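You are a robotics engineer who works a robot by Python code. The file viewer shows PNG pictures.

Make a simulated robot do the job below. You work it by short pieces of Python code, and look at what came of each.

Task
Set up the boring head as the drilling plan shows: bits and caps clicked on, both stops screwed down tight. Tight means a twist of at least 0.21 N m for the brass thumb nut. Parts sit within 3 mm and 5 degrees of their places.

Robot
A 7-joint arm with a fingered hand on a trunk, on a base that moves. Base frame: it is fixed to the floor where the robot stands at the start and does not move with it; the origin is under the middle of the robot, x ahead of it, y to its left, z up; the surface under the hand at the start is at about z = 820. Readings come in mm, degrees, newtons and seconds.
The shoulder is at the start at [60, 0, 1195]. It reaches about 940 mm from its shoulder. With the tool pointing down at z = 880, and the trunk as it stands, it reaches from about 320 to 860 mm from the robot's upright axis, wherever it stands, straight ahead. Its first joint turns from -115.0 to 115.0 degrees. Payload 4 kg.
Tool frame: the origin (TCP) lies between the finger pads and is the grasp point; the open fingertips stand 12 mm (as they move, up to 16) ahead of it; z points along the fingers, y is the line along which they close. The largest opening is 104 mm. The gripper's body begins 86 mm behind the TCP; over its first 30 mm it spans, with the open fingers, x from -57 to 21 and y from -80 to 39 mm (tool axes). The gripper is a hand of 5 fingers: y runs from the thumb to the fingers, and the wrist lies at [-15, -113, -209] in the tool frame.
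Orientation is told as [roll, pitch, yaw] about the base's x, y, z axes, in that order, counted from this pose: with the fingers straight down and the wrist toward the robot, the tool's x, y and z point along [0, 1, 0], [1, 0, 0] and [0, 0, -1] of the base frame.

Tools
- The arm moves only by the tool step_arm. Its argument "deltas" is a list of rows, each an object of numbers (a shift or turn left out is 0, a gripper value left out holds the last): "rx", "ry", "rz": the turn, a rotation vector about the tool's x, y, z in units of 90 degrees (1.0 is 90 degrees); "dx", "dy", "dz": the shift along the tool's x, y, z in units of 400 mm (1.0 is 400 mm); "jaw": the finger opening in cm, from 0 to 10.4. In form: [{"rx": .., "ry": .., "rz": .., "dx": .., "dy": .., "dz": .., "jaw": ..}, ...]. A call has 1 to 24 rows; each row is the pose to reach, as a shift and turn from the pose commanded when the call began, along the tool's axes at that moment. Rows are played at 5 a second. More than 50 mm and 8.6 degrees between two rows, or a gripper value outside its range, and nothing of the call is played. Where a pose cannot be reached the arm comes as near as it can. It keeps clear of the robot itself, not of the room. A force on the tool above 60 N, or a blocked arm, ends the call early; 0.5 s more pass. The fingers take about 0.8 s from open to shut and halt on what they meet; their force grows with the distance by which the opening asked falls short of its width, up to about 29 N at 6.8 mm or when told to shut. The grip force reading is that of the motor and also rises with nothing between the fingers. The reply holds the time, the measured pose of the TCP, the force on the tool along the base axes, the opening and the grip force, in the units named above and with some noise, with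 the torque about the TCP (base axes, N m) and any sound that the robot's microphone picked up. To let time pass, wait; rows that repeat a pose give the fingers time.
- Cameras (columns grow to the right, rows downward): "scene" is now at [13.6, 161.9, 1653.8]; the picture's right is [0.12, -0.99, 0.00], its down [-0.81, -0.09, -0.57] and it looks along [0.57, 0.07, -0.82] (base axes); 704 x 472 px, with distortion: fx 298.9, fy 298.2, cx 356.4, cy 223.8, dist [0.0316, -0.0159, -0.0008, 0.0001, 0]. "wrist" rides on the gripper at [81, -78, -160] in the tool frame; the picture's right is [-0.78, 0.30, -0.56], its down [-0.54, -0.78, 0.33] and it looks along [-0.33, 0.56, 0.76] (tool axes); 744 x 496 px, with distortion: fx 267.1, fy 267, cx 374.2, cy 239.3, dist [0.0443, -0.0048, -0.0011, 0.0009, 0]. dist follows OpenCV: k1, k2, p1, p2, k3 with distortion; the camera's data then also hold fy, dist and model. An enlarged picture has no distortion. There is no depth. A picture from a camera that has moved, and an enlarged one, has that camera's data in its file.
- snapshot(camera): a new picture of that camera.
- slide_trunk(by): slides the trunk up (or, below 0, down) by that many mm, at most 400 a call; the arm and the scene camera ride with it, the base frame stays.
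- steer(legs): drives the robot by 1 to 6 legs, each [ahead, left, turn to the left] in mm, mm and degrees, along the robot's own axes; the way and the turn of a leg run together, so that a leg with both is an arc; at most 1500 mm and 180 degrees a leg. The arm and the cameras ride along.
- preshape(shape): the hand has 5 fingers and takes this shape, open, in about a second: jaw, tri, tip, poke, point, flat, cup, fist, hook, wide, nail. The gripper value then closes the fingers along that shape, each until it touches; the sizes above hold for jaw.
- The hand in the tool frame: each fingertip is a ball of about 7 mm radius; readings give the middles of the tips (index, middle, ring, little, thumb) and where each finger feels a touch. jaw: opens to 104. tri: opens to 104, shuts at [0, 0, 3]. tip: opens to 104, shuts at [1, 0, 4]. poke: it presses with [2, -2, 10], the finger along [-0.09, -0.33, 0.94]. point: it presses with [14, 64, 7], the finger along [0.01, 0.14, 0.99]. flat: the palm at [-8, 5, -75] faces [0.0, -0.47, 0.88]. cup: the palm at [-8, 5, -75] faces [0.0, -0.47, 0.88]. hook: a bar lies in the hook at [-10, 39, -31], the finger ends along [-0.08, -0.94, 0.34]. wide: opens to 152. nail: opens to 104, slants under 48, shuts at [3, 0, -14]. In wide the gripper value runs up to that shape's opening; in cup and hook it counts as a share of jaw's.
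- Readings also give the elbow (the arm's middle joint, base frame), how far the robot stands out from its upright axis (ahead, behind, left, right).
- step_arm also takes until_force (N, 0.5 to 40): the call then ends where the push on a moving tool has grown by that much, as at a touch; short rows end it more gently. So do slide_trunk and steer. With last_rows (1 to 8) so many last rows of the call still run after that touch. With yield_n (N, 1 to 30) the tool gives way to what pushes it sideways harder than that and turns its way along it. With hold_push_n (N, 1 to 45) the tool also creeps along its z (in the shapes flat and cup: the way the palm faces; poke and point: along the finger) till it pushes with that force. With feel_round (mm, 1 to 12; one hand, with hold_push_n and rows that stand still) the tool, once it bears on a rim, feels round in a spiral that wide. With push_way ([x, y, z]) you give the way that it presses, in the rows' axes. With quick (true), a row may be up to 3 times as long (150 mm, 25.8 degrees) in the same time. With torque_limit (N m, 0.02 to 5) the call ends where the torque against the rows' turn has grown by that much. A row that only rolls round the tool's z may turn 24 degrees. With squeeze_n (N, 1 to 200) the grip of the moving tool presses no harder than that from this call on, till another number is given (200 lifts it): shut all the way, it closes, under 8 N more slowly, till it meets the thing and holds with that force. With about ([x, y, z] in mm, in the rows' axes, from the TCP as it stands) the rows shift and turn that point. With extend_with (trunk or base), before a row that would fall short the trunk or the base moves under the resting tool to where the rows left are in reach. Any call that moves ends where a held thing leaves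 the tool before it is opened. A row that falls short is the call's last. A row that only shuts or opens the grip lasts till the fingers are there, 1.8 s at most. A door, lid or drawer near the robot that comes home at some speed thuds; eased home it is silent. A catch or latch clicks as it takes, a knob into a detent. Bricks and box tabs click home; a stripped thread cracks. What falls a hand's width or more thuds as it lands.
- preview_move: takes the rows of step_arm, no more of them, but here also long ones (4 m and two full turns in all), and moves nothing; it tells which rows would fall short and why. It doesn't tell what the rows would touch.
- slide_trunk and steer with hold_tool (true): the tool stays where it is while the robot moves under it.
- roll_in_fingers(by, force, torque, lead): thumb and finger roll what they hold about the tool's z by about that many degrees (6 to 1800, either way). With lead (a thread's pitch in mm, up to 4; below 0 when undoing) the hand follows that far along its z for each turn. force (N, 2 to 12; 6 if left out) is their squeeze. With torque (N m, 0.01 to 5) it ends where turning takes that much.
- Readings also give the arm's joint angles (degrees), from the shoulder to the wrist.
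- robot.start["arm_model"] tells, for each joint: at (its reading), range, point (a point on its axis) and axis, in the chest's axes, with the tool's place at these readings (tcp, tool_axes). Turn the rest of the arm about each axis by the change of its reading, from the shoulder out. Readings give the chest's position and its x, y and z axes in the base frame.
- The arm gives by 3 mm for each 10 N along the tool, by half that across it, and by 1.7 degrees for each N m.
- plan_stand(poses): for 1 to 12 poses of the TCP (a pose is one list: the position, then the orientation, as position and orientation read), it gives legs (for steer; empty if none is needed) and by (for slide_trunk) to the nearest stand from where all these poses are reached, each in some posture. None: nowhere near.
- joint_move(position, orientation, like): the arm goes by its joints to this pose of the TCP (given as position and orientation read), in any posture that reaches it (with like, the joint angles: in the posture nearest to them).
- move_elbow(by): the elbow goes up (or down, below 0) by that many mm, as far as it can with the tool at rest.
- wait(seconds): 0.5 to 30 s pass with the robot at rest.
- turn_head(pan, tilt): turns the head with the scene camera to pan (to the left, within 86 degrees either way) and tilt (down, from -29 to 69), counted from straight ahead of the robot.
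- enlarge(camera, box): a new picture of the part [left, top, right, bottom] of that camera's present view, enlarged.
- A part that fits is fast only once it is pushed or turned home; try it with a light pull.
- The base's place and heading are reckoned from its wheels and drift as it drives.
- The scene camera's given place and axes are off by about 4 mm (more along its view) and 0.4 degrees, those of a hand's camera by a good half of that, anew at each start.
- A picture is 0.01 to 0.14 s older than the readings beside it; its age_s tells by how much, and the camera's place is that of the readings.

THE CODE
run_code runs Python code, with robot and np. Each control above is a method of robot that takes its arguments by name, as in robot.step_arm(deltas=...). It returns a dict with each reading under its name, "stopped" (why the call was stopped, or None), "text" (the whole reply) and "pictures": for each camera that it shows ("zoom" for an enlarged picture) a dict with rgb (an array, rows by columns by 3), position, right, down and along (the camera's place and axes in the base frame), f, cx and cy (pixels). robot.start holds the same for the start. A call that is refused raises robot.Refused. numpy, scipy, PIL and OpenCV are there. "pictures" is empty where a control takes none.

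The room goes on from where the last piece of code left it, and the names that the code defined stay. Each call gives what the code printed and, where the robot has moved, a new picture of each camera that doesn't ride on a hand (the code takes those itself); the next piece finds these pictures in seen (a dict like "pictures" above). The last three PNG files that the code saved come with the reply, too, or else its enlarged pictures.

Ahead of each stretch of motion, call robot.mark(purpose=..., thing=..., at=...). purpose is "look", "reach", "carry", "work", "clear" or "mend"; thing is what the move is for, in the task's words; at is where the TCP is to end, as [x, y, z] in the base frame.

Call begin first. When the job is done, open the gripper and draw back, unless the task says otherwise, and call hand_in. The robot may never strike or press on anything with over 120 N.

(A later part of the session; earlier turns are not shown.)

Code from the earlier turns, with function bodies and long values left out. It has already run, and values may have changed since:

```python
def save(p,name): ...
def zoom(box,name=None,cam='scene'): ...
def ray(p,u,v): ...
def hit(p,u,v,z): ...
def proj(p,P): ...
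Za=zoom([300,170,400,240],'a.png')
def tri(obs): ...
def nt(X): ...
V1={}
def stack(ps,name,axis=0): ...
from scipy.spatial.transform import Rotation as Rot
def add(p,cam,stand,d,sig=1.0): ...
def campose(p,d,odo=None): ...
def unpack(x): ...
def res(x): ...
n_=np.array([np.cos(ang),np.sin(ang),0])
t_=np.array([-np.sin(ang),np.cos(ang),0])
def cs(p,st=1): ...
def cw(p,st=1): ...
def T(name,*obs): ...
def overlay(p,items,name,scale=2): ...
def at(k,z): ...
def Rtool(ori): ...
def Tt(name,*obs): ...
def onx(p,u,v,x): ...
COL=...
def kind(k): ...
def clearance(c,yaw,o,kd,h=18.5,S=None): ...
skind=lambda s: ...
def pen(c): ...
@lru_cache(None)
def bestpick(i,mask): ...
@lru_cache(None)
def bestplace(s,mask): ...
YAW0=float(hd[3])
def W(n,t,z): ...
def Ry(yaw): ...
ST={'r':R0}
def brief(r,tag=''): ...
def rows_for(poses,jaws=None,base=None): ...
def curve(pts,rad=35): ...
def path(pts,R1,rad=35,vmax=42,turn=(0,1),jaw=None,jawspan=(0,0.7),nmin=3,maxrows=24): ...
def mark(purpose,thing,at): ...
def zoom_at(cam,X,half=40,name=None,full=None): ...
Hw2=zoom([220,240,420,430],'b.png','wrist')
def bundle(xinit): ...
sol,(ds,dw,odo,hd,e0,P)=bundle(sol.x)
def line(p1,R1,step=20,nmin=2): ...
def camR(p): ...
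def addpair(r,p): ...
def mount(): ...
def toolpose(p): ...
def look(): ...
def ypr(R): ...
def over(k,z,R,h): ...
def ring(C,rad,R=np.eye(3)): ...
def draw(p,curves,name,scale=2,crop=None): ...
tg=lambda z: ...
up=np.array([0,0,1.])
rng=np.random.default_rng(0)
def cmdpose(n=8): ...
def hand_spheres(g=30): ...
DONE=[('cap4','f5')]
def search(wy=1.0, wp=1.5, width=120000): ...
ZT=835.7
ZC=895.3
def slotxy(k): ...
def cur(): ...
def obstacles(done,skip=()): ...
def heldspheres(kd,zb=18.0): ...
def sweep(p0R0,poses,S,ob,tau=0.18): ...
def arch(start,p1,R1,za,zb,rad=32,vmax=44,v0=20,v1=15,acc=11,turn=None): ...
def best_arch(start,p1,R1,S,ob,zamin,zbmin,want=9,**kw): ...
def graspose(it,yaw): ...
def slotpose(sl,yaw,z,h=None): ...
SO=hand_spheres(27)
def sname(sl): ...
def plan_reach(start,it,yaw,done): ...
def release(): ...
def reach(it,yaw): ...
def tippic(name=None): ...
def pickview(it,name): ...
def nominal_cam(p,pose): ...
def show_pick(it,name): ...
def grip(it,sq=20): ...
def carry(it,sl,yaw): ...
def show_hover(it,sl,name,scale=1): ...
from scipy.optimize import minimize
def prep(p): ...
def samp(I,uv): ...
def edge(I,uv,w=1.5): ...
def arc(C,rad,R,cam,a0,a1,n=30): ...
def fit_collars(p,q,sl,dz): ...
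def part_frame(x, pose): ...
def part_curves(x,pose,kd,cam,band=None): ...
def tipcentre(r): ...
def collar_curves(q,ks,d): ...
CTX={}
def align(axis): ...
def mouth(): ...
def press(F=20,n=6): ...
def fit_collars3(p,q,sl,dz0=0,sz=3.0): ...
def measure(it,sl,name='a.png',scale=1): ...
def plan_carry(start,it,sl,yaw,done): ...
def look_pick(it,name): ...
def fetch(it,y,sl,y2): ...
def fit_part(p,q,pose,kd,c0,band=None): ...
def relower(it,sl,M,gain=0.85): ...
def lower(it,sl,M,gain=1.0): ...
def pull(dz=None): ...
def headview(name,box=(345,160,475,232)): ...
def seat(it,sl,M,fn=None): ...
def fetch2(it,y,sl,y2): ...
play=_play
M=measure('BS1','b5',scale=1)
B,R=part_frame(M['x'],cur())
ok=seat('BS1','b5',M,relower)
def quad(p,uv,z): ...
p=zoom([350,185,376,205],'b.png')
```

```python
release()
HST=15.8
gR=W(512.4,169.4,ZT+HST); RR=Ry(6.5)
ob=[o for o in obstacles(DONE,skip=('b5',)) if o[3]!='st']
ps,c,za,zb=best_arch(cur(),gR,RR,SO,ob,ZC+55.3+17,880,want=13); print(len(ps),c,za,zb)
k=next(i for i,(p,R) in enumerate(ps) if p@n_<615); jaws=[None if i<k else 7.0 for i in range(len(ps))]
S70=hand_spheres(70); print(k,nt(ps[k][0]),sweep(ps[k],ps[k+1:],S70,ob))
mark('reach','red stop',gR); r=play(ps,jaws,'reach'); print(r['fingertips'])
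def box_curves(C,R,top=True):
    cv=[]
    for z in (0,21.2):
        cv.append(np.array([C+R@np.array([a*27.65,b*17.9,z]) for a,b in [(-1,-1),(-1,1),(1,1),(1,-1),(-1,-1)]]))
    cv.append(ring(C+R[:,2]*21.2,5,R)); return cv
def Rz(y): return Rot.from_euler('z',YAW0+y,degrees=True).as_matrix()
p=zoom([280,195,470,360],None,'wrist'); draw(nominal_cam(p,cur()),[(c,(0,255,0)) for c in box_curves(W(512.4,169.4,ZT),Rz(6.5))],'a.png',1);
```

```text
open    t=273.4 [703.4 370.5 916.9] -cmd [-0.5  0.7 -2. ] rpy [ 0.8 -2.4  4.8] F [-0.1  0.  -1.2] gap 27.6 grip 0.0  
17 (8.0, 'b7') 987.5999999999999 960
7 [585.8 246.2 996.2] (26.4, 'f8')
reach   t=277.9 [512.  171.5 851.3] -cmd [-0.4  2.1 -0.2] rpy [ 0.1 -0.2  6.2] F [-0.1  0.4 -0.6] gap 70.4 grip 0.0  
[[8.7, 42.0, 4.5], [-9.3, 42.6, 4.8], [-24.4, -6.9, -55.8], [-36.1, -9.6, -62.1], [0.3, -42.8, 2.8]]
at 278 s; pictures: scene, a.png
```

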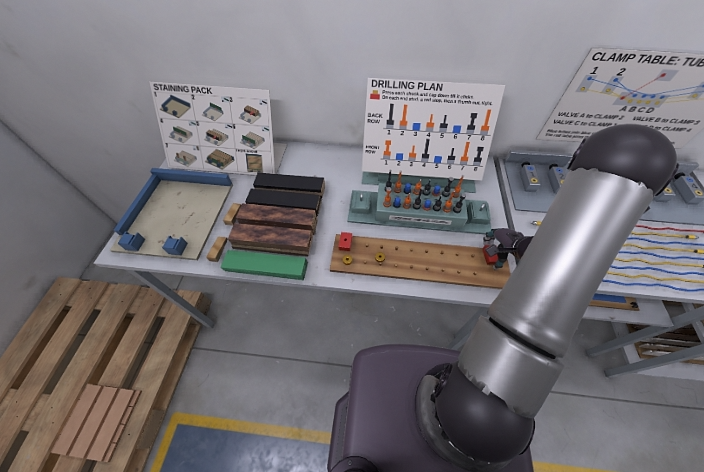

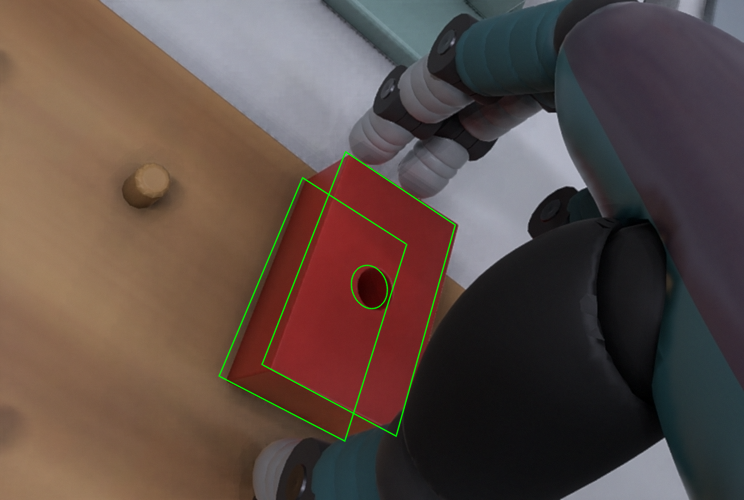

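```python
r=play([cur()],[4.0],'grip',squeeze_n=18); print(r['fingertips'],[l for l in r['text'].split('\n') if l.startswith('touch')])
STUD={'R':W(671.0,187.9,0),'L':W(671.6,586.9,0)}; ZS=897.6; ZB=860.8
if 48<r['finger_gap']<60:
    e=STUD['R']+[0,0,ZS+6+HST]+0.8*t_
    ps=arch(cur(),e,Ry(0),885,e[2]+2,rad=28); print(len(ps))
    mark('carry','red stop to the right end stud',STUD['R']+[0,0,ZB+HST]); r=play(ps,None,'carry'); print(r['fingertips'])
    p=zoom([270,195,460,365],None,'wrist'); q=nominal_cam(p,cur()); pt,Rt=cur()
    cv=[(c,(0,255,0)) for c in box_curves(pt-0.8*t_-HST*up,Rz(0))]
    for s in (-1,1): cv.append((np.array([STUD['R']+a*32.3*n_+(s*22.3+b*3)*t_+[0,0,864.6] for a,b in [(-1,-1),(-1,1),(1,1),(1,-1),(-1,-1)]]),(255,255,0)))
    draw(q,cv,'a.png',2)
```

```text
grip    t=279.4 [512.1 171.5 851.1] -cmd [-0.3  2.1 -0.4] rpy [ 0.1 -0.2  6.3] F [-0.1  0.1  0.1] gap 48.0 grip 18.2  
[[8.8, 30.6, 3.8], [-9.0, 30.8, 3.7], [-24.2, -6.8, -62.1], [-35.7, -7.0, -68.3], [-0.5, -33.3, 3.5]] ['touch: [[9.4, 26.5, 4.1], [-9.2, 27.0, 4.4], -, -, [-0.6, -28.1, 3.6]]']
at 279 s; pictures: scene
```

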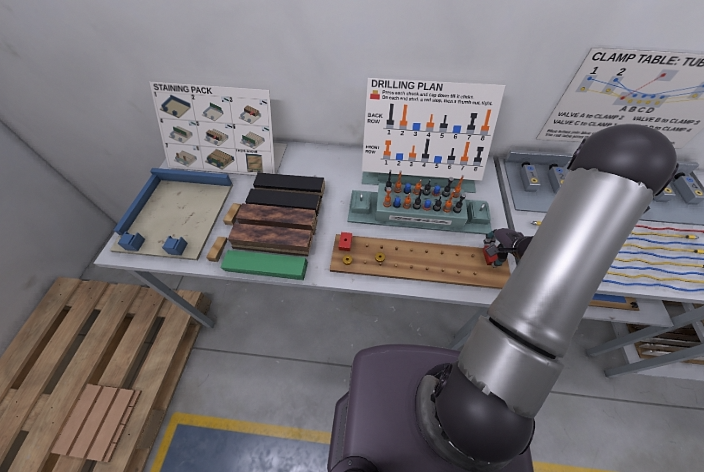

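```python
def rails(side,d=np.zeros(3)):
    return [np.array([STUD[side]+d+a*32.3*n_+(s*22.3+b*3)*t_+[0,0,864.6] for a,b in [(-1,-1),(-1,1),(1,1),(1,-1),(-1,-1)]]) for s in (-1,1)]
e=STUD['R']+[0,0,ZS+6+HST]+0.8*t_+0.7*n_
ps=arch(cur(),e,Ry(0),885,e[2]+2,rad=28); print(len(ps))
mark('carry','red stop to the right end stud',STUD['R']+[0,0,ZB+HST]); r=play(ps,None,'carry'); print(r['fingertips'])
p=zoom([270,195,460,365],None,'wrist'); q=nominal_cam(p,cur()); pt,Rt=cur()
cv=[(c,(0,255,0)) for c in box_curves(pt-0.8*t_-0.7*n_-HST*up,Rz(0))]+[(c,(255,255,0)) for c in rails('R')]
draw(q,cv,'a.png',2);
```

```text
10
carry   t=281.8 [671.9 188.7 918.9] -cmd [ 0.2 -0.  -0.5] rpy [ 0.  -0.1  0. ] F [ 0.1 -1.3 -1.9] gap 47.1 grip 17.7  
[[8.8, 30.6, 3.8], [-9.0, 30.8, 3.7], [-25.2, -4.8, -65.5], [-37.1, -5.0, -70.4], [-0.5, -33.3, 3.5]]
at 282 s; pictures: scene, a.png
```

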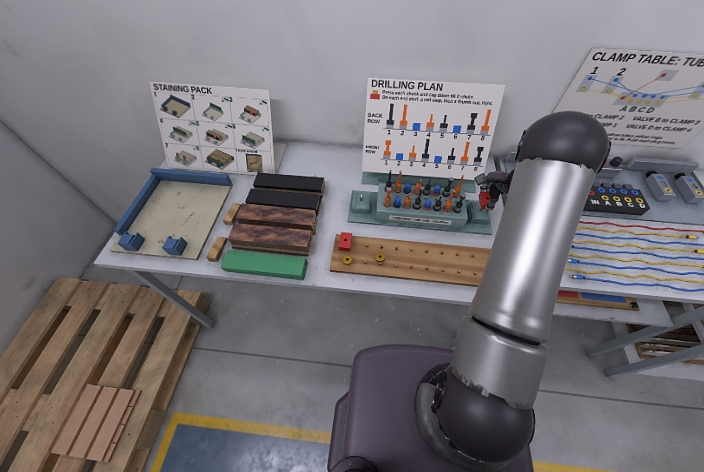

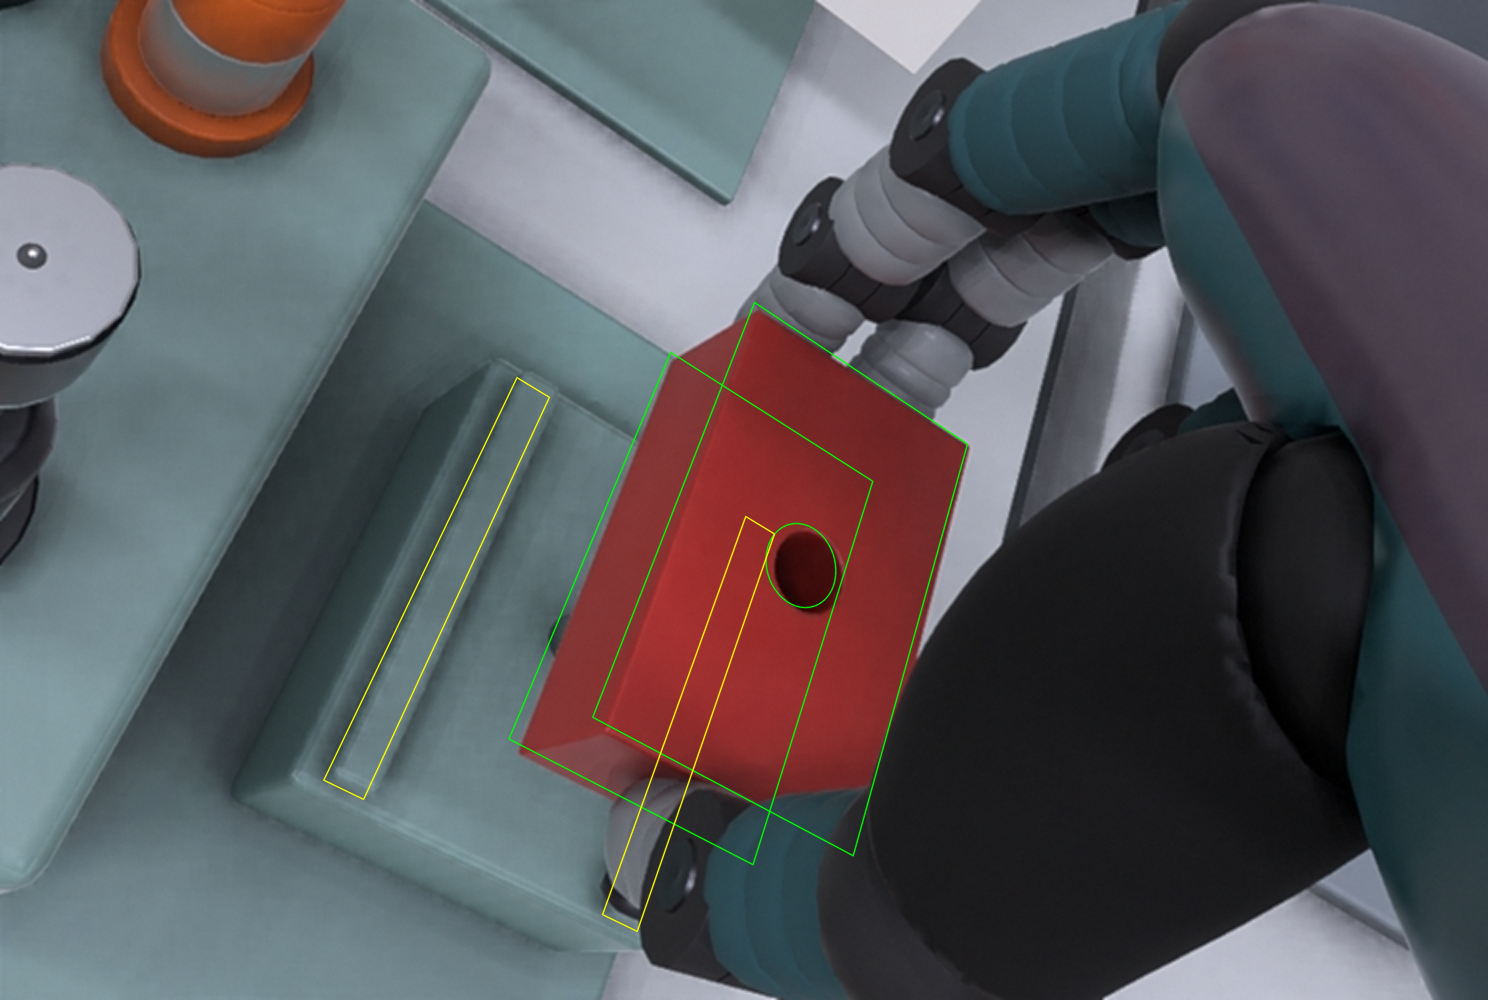

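```python
def dens(c,n=14): return [np.linspace(c[i],c[i+1],n+4)[2:-2] for i in range(len(c)-1)]
def stop_frame(x,pose):
    pt,Rt=pose; R0_=np.array([[0,1,0],[1,0,0],[0,0,-1.]]).T   # block axes in the tool frame
    Rb=Rt@R0_@Rot.from_euler('xyz',[x[3],x[4],x[5]],degrees=True).as_matrix()
    return pt+Rt@np.array([x[0],x[1],3.7])-Rb[:,2]*(HST-3.7+x[2]),Rb
def stop_edges(x,pose):
    C,R=stop_frame(x,pose); b,t,h=box_curves(C,R)
    return [dens(b)[1],dens(t)[1],dens(t)[2],dens(t,8)[3][:4],dens(t)[0][9:],dens(b)[0][10:],np.linspace(b[2],t[2],8)[1:-1],np.linspace(b[1],t[1],8)[1:-1],ring(C+R[:,2]*21.2,4.6,R)]
def fit_stop(p,q,pose,x0):
    I=prep(p); f=lambda x:-sum((edge(I,proj(q,c),1.2)**0.7).sum() for c in stop_edges(x,pose))+0.5*np.sum((x[2:5]/[0.5,1,1.5])**2)
    best=min((minimize(f,np.array(x0)+rng.normal(0,[.5,.5,.2,.3,.3,.7]),method='Powell',options=dict(xtol=0.02,ftol=1e-4)) for i in range(6)),key=lambda s:s.fun); return best.x,best.fun
x,fv=fit_stop(p,q,cur(),[-1.7,-1.2,0,0,0,1.3]); print(x,fv)
p2=zoom([250,150,440,340],None,'wrist'); q2=nominal_cam(p2,cur()); d,cv,fc=fit_collars3(p2,q2,'b8',0.3,0.6); print(nt(d),fc,nt(toolpose(p2)[0]))
C,R=stop_frame(x,cur()); print('hole bottom - stud',nt(C-STUD['R']-d))
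cv+=rails('R',d+0.6*n_)+[ring(STUD['R']+d+[0,0,ZB],4)]
draw(q2,[(c,(255,255,0)) for c in cv]+[(c,(0,255,0)) for c in stop_edges(x,cur())],'a.png',2);
```

```text
[-1.88 -1.25 -0.26 -0.12  0.16  1.54] -74.2073340030752
[ 0.2 -0.1  1. ] -71.24013862239822 [673.5 188.  918.3]
hole bottom - stud [ -0.7  -1.  902.8]
at 282 s; pictures: a.png
```

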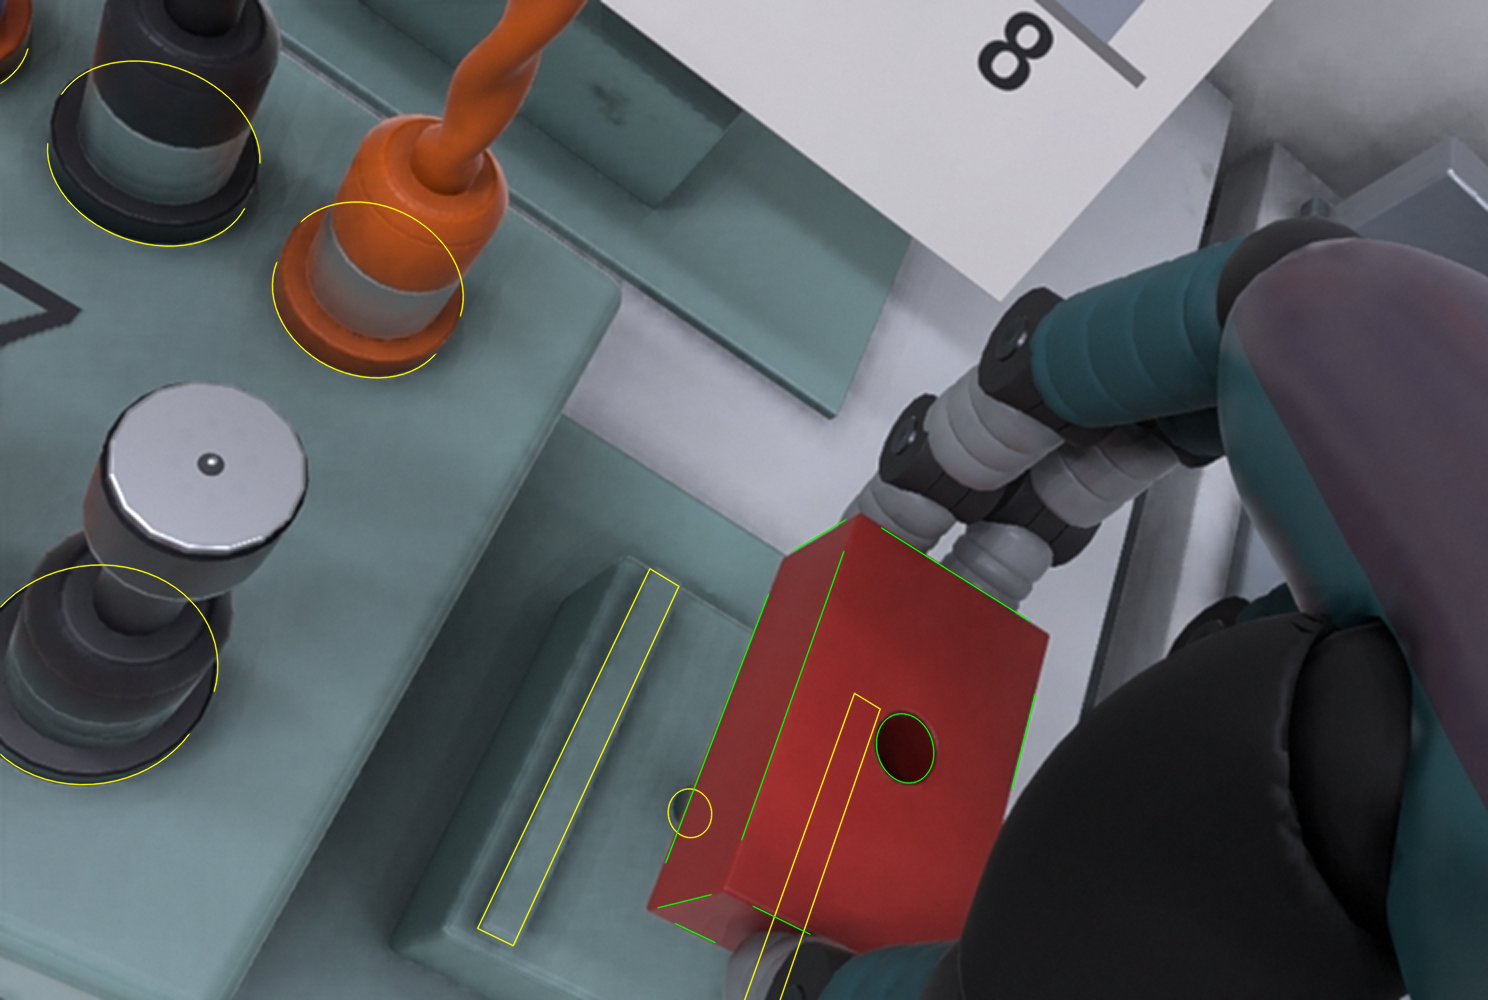

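```python
STUD={'R':W(672.2,187.6,0),'L':W(672.4,586.7,0)}
def lower_stop(side,x,d):
    pt,Rt=cur(); C,R=stop_frame(x,(pt,Rt)); Q=Rot.from_matrix(Rz(0)@R.T).as_rotvec(); b=Rt.T@(C-pt); tgt=STUD[side]+d*[1,1,0]
    def pose(f,z):
        Rn=Rot.from_rotvec(Q*f).as_matrix()@Rt; B=C*(1-f)+tgt*f; B[2]=z; return B-Rn@b,Rn
    poses=[pose(0.6,C[2]-0.7),pose(1,C[2]-1.8),pose(1,ZS+2.5)]+[pose(1,z) for z in list(ZS+np.array([0.5,-2,-5,-9,-14,-19,-24,-28.5]))+list(ZB+np.array([5,2,-1,-4,-6]))]
    CTX.update(b=b); mark('carry','red stop onto the end stud',pose(1,ZB)[0])
    r=play(poses,None,'lower',until_force=5); h=(np.array(r['position'])+cur()[1]@b)[2]; print('   underside at %.1f (block %.1f, stud top %.1f)'%(h,ZB,ZS)); return h
h=lower_stop('R',x,d)
p=zoom([270,195,460,365],'a.png','wrist')
```

```text
lower   t=285.6 [674.1 189.  876.7] -cmd [ 0.7 -0.8  1.3] rpy [-0.  -0.1 -1.8] F [0.  0.9 0.9] gap 47.0 grip 17.2 ["stopped in row 16: the force on the tool changed by as much as was asked; the commanded pose now lies on the row's line, as far along as the tool got"] 
   underside at 861.2 (block 860.8, stud top 897.6)
at 286 s; pictures: scene, a.png
```

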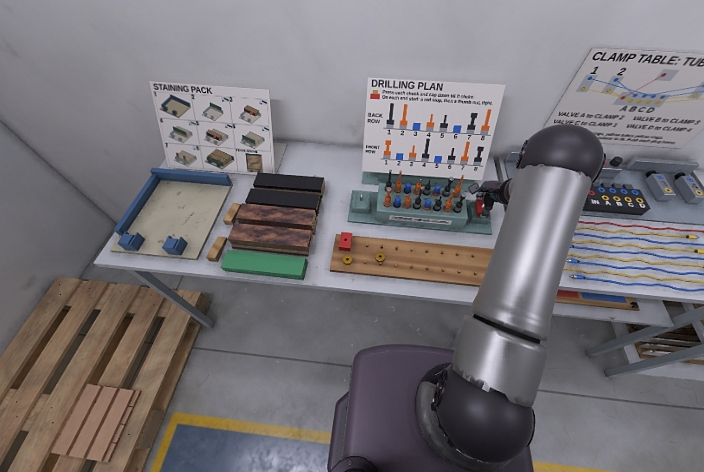

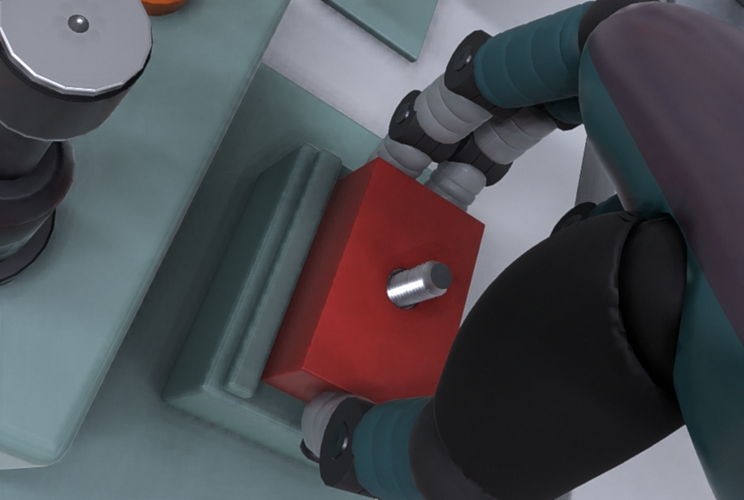

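```python
pz=zoom([360,270,402,298],'c.png','wrist'); qz=nominal_cam(pz,cur()); POSE_R=cur(); READ_R=ST['r']
print(proj(qz,[STUD['R']+[0,0,z] for z in (897.6,892.6,887.6,882)]), nt(toolpose(pz)[0]))
mark('clear','red stop',cur()[0]); play([cur()],[7.0],'open')
gL=W(510.6,619.4,ZT+HST); RL=Ry(-0.5)
COL['box']=[(25,0)]
obs=[o for o in obstacles(DONE) if o[3]!='st']+[('head',W(a,b,0)[:2],889.5,'box') for a in (632,672,712) for b in np.arange(268,512,24)]
ps,c,za,zb=best_arch(cur(),gL,RL,S70,obs,915,880,want=16); print(len(ps),c,za,zb)
mark('reach','red stop',gL); r=play(ps,None,'reach'); print(r['fingertips'])
p=zoom([280,195,470,360],None,'wrist'); draw(nominal_cam(p,cur()),[(c,(0,255,0)) for c in box_curves(W(510.6,619.4,ZT),Rz(-0.5))],'a.png',1);
```

```text
[[520.39 297.26]
 [449.   321.72]
 [380.58 345.16]
 [307.24 370.29]] [675.1 188.7 875.4]
open    t=287.0 [673.6 190.  875.7] -cmd [0.3 0.2 0.3] rpy [-0.1  0.  -1.8] F [-0.   0.2  0.3] gap 70.0 grip 0.1  
24 (0.9, 'n') 975 990
reach   t=292.9 [510.4 620.  851.4] -cmd [-0.2  0.6 -0.1] rpy [-0.2 -0.1 -0.4] F [-0.1  0.1  0.3] gap 70.0 grip 0.1  
[[8.7, 42.8, 4.1], [-9.3, 41.3, 3.7], [-25.0, -7.4, -54.7], [-36.1, -8.1, -61.7], [-0.9, -43.9, 2.9]]
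at 293 s; pictures: scene, c.png, a.png
```

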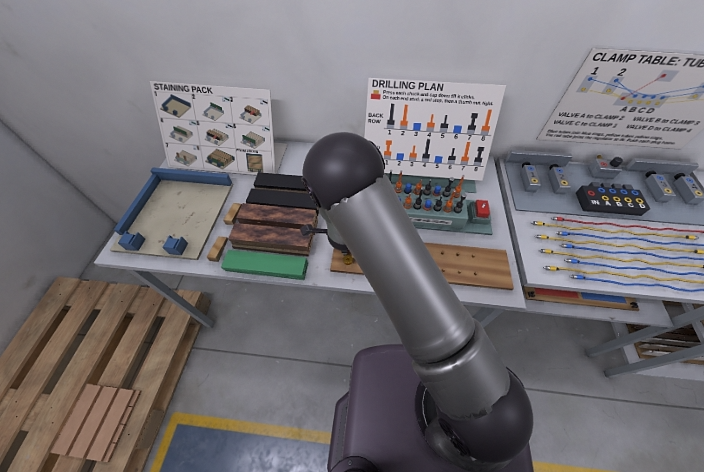

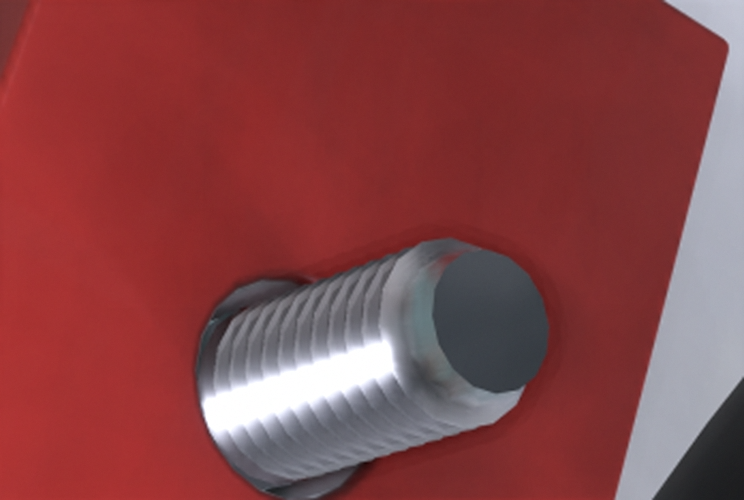

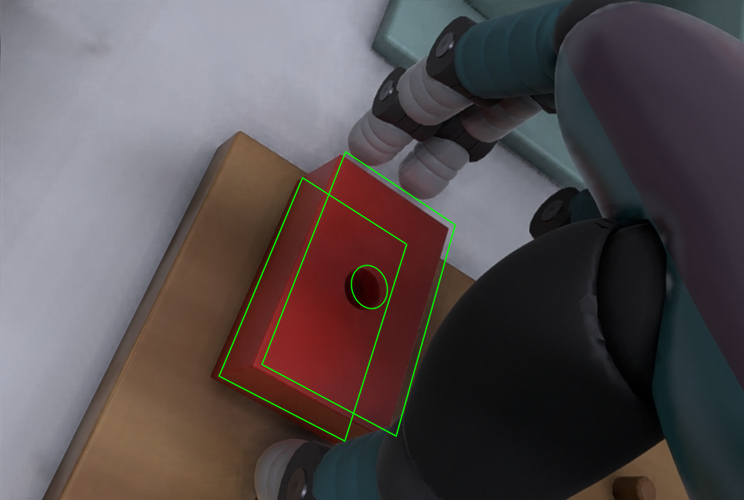

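```python
r=play([cur()],[4.0],'grip',squeeze_n=18); print(r['fingertips'],[l for l in r['text'].split('\n') if l.startswith('touch')])
if 44<r['finger_gap']<60:
    e=STUD['L']+[0,0,ZS+6+HST]-0.6*t_+1.2*n_
    ps=arch(cur(),e,Ry(0),885,e[2]+2,rad=28); print(len(ps),sweep(cur(),ps,hand_spheres(52),obs))
    mark('carry','red stop to the left end stud',STUD['L']+[0,0,ZB+HST]); r=play(ps,None,'carry'); print(r['fingertips'])
    p=zoom([270,195,460,365],None,'wrist'); q=nominal_cam(p,cur())
    x,fv=fit_stop(p,q,cur(),[0.6,-1.2,0,0,0,0]); print(x,fv,nt(toolpose(p)[0]))
    C,R=stop_frame(x,cur()); print('hole bottom - stud',nt(C-STUD['L']))
    draw(q,[(c,(255,255,0)) for c in rails('L',0.2*n_)+[ring(STUD['L']+[0,0,ZB],4)]]+[(c,(0,255,0)) for c in stop_edges(x,cur())],'a.png',2)
```

```text
grip    t=294.3 [510.5 620.1 851.4] -cmd [-0.1  0.7 -0.1] rpy [-0.2 -0.1 -0.4] F [0.2 0.1 0.1] gap 48.6 grip 18.0  
[[8.3, 33.3, 4.0], [-8.7, 33.4, 4.2], [-23.7, -7.4, -62.5], [-35.4, -7.5, -67.2], [-0.1, -32.5, 3.4]] ['touch: [[9.3, 28.2, 3.9], [-9.6, 28.7, 3.5], -, -, [-0.4, -27.9, 3.1]]']
10 (7.4, 'n')
carry   t=296.9 [673.9 586.7 919.6] -cmd [0.3 0.6 0.2] rpy [-0.2  0.  -0.3] F [ 0.8  0.  -1.1] gap 48.0 grip 18.3  
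[[8.3, 33.3, 4.0], [-8.7, 33.4, 4.2], [-24.8, -4.7, -65.2], [-36.6, -5.9, -69.9], [-0.1, -32.5, 3.4]]
[ 1.37 -0.46  0.18 -0.4   0.32 -0.47] -69.7813027415334 [674.1 586.3 917.3]
hole bottom - stud [  0.7   0.7 903.4]
at 297 s; pictures: scene, a.png
```

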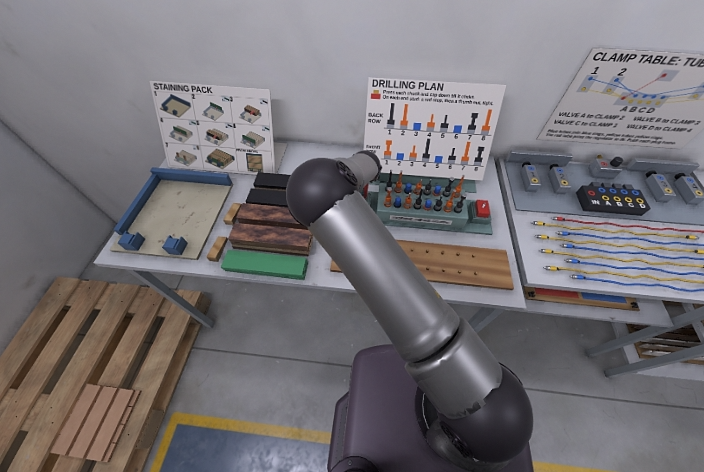

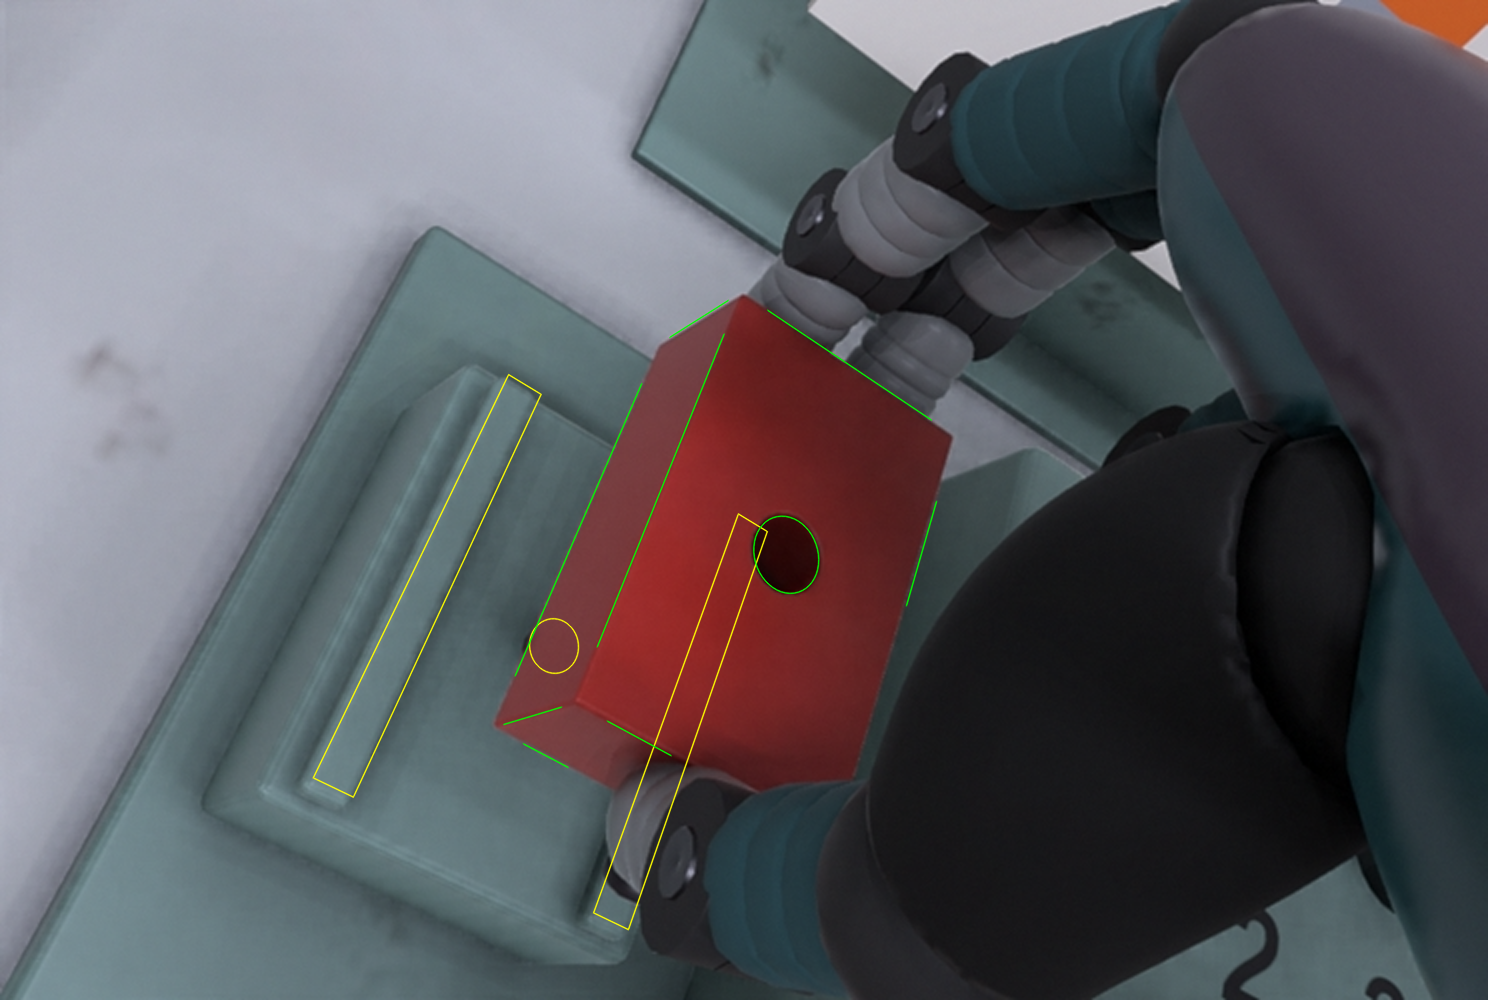

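```python
h=lower_stop('L',x,-0.5*n_+0.1*t_)
p=zoom([270,195,460,365],'a.png','wrist')
pzL=zoom([360,270,402,298],'c.png','wrist'); qz=nominal_cam(pzL,cur()); print(proj(qz,[STUD['L']+[0,0,z] for z in (897.6,882)]), nt(toolpose(pzL)[0]))
```

```text
lower   t=299.6 [673.  585.  898.5] -cmd [ 0.4 -0.3  1.6] rpy [ 0.4 -0.3  0.3] F [-0.2 -0.2  0.2] gap 47.5 grip 18.1 ["stopped in row 11: the force on the tool changed by as much as was asked; the commanded pose now lies on the row's line, as far along as the tool got"] 
   underside at 882.5 (block 860.8, stud top 897.6)
[[175.92 339.68]
 [  0.19 406.31]] [672.8 584.4 897.6]
at 300 s; pictures: scene, a.png, c.png
```

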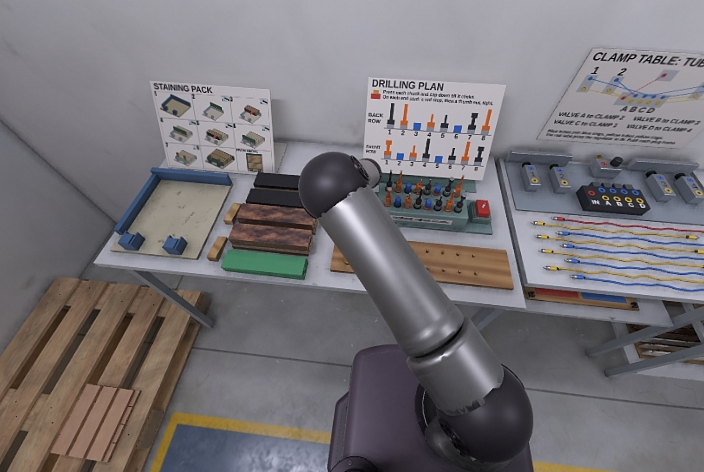

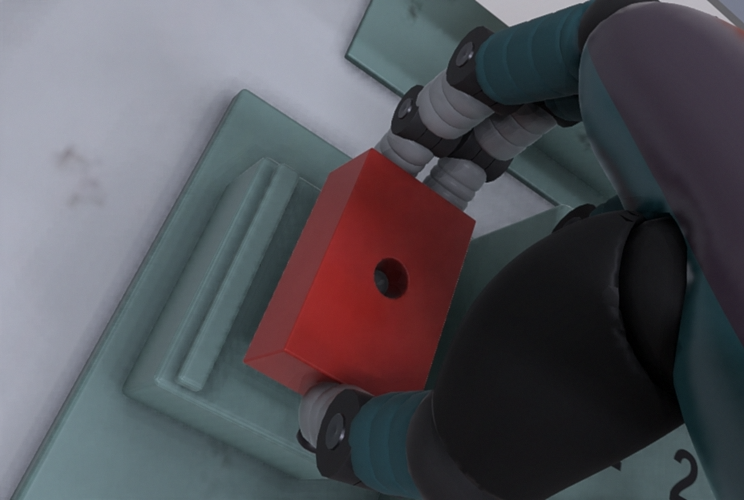

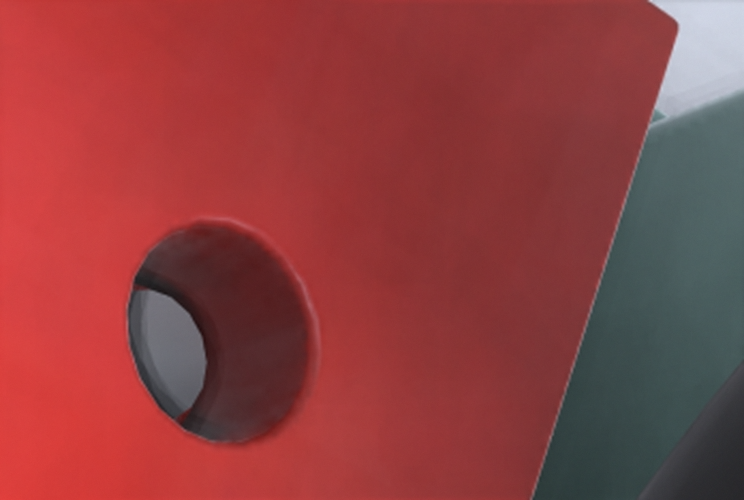

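```python
pt,Rt=cur(); z0=(pt+Rt@CTX['b'])[2]
poses=[(pt+(z-z0)*up+0.3*t_,Rt) for z in [z0-2.5,z0-6,z0-9.5,ZB+7.5,ZB+4.5,ZB+1.5,ZB-1.5,ZB-4.5,ZB-6.5]]
r=play(poses,None,'lower',until_force=7); h=(np.array(r['position'])+cur()[1]@CTX['b'])[2]; print(h)
p=zoom([270,195,460,365],'a.png','wrist')
pzL=zoom([360,270,402,298],'c.png','wrist'); qz=nominal_cam(pzL,cur()); print(proj(qz,[STUD['L']+[0,0,z] for z in (897.6,882)]), nt(toolpose(pzL)[0]))
```

```text
lower   t=301.8 [672.5 586.5 881.2] -cmd [-0.4  1.1 -0.1] rpy [ 0.4 -0.3  0.4] F [ 0.1  1.5 -1.8] gap 47.5 grip 18.2 ["stopped in row 8: the force on the tool changed by as much as was asked; the commanded pose now lies on the row's line, as far along as the tool got"] 
865.2295082183572
[[375.75 271.41]
 [176.46 346.51]] [672.5 585.9 880.4]
at 302 s; pictures: scene, a.png, c.png
```

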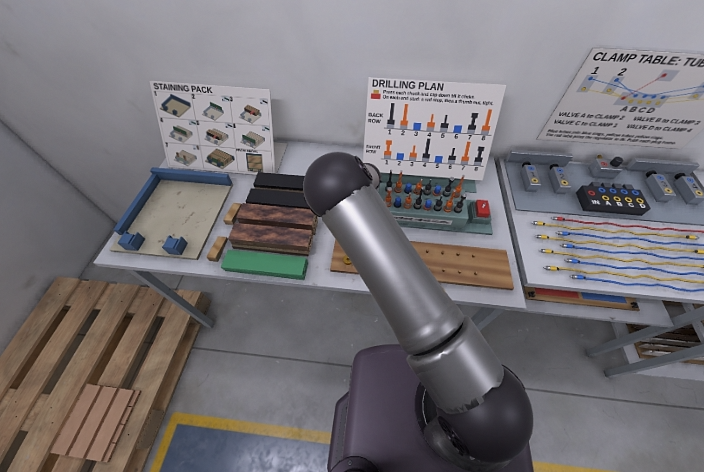

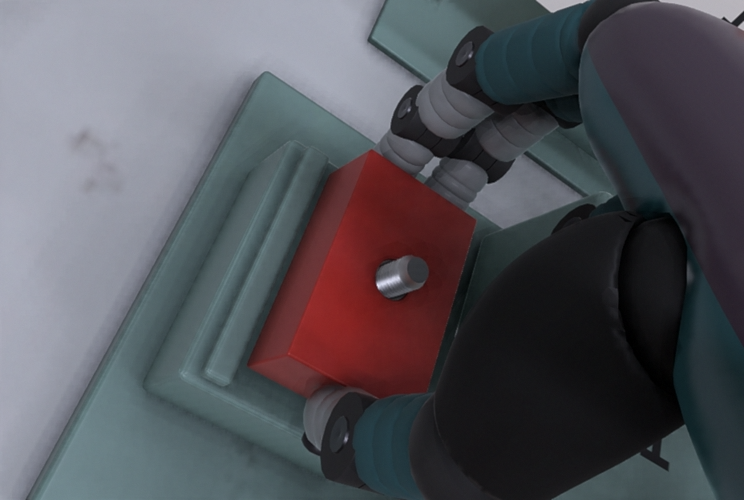

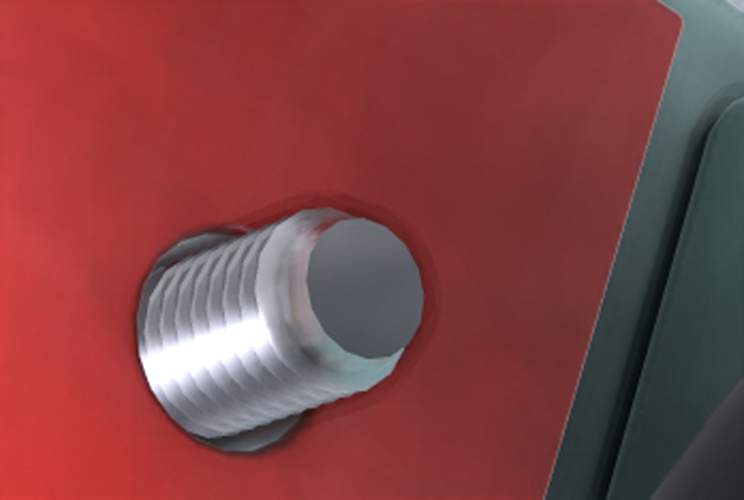

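```python
p=zoom([290,215,440,350],None,'wrist'); q=nominal_cam(p,cur())
x,fv=fit_stop(p,q,cur(),x); print(x,fv); C,R=stop_frame(x,cur()); print(nt(C),Rot.from_matrix(Rz(0).T@R).as_euler('xyz',degrees=True))
draw(q,[(c,(255,255,0)) for c in rails('L')]+[(c,(0,255,0)) for c in box_curves(C,R)],'a.png',2)
sc=robot.snapshot(camera='scene')['pictures']['scene']; print(proj(sc,STUD['L']+[0,0,870]))
zoom([465,192,500,228],'b.png');
```

```text
[ 1.07 -1.21  0.21 -0.02 -0.3  -0.41] -58.00770579002386
[671.8 586.6 865.3] [ 0.41 -0.68  0.07]
[[362.51 198.29]]
at 302 s; pictures: a.png, b.png
```

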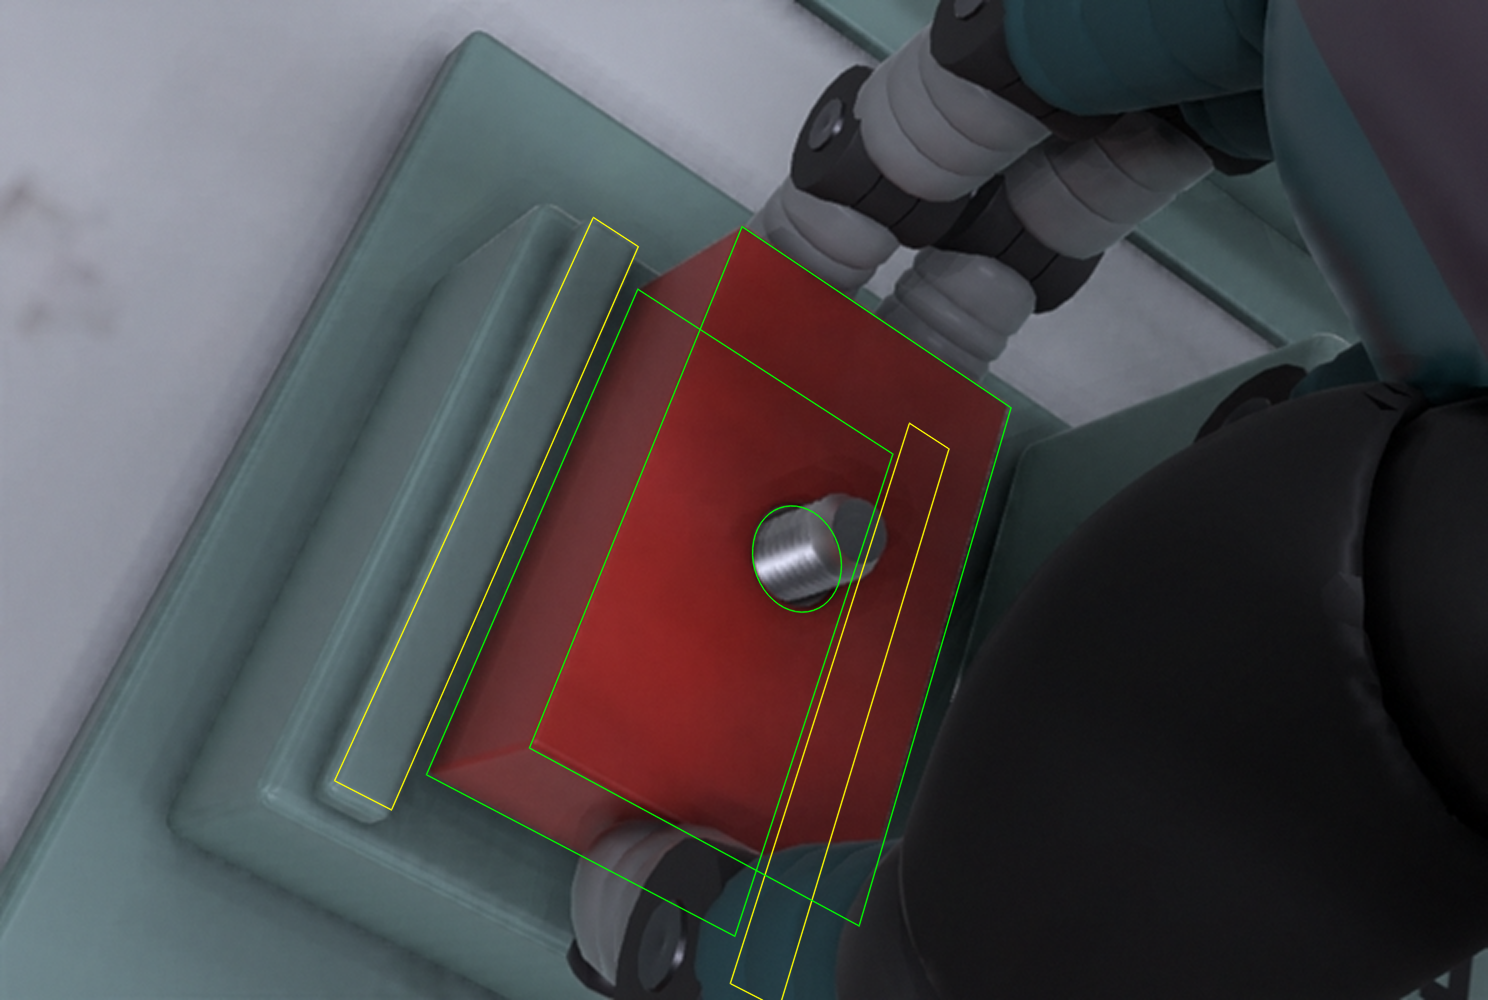

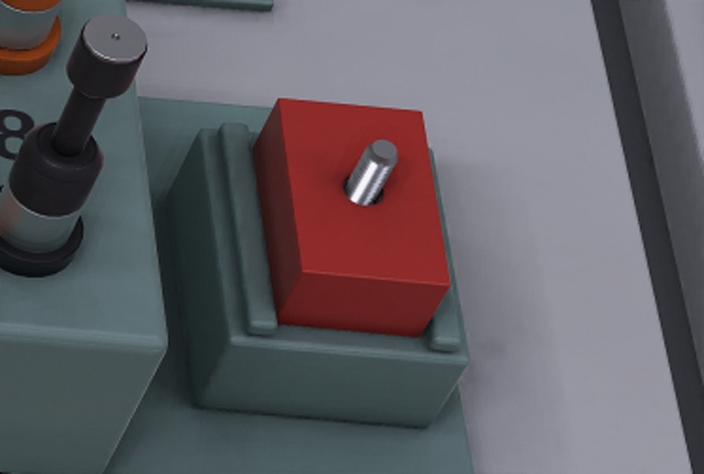

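```python
pt,Rt=cur(); mark('carry','red stop onto the end stud',pt+0.6*t_-4.5*up)
r=play([(pt+0.6*t_,Rt)]*6,None,'settle',hold_push_n=6); h=(np.array(r['position'])+cur()[1]@CTX['b'])[2]; print(h,r['force'])
pzL=zoom([360,270,402,298],'c.png','wrist'); print(nt(toolpose(pzL)[0])); p=zoom([270,195,460,365],'a.png','wrist')
```

```text
settle  t=303.1 [673.9 585.2 877.5] -cmd [ 1.1 -0.6  2.8] rpy [ 0.5 -0.5  0.3] F [-2.   1.8  4.3] gap 47.6 grip 17.9  
861.528515280856 [-0.6, 2.8, 5.6]
[672.7 586.5 876.9]
at 303 s; pictures: scene, c.png, a.png
```

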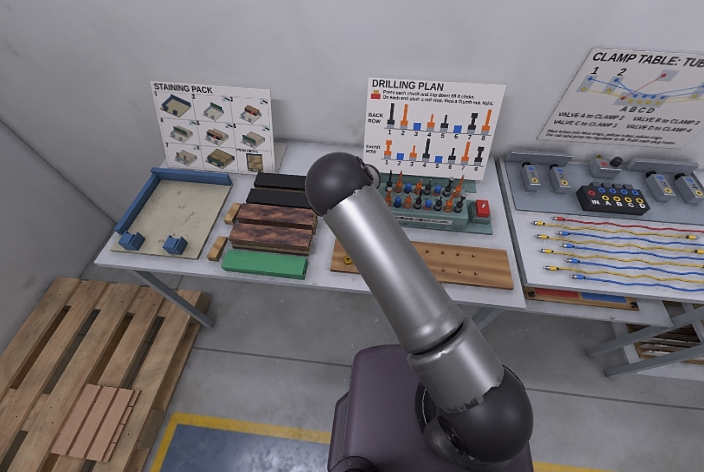

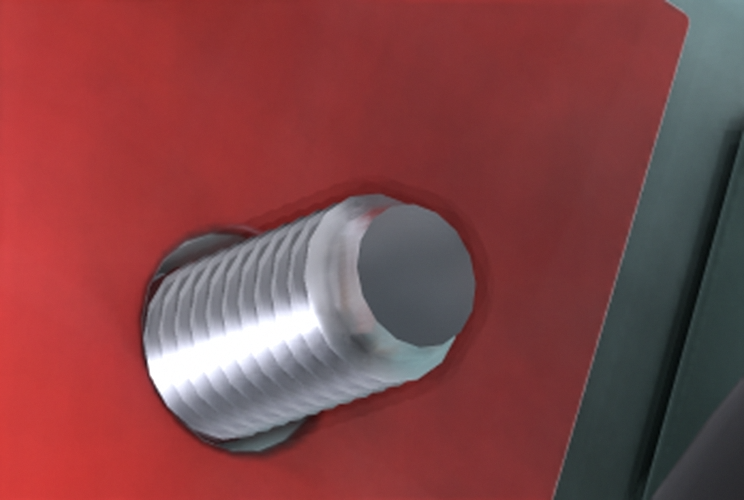

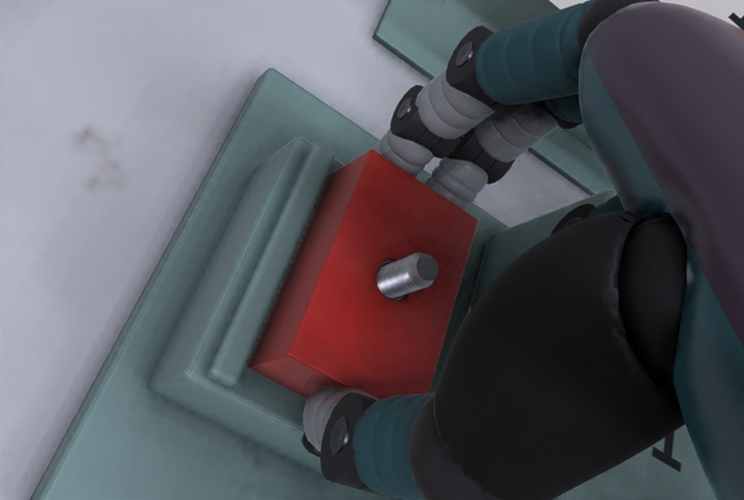

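```python
mark('clear','red stop',cur()[0]); play([cur()],[7.0],'open')
hv=at('nut1',905)
ps=arch(cur(),hv,Ry(0),918,907,rad=26); print(len(ps),sweep(cur(),ps,S70,obs))
mark('reach','brass thumb nut',at('nut1',848)); r=play(ps,None,'reach')
r=robot.preshape(shape='tip'); ST['r']=r; print(r['fingertips'],r['finger_gap'],nt(np.array(r['position'])),nt(cmdpose()[0]),nt(cur()[0]))
full=robot.snapshot(camera='wrist')['pictures']['wrist']; save(full,'w.png')
Pn1=zoom_at('wrist',at('nut1',846),28,'a.png',full)
```

```text
open    t=305.8 [674.1 585.2 877.9] -cmd [ 1.3 -0.6  3.2] rpy [ 0.4 -0.4  0.2] F [-0.2  0.4  0. ] gap 69.5 grip 0.0  
11 (19.2, 'studL')
reach   t=308.5 [447.9 607.3 905. ] -cmd [1.4 1.5 0. ] rpy [-0.3  0.1  0.2] F [ 0.4 -0.2  0.2] gap 69.5 grip 0.0  
[[1.2, 57.9, 2.8], [-9.6, -3.9, -43.1], [-25.1, -6.6, -56.3], [-35.7, -7.6, -62.2], [0.0, -59.7, 1.8]] 102.9 [446.8 606.5 906.4] [446.4 606.2 904.8] [446.5 605.8 905. ]
at 309 s; pictures: scene, w.png, a.png
```

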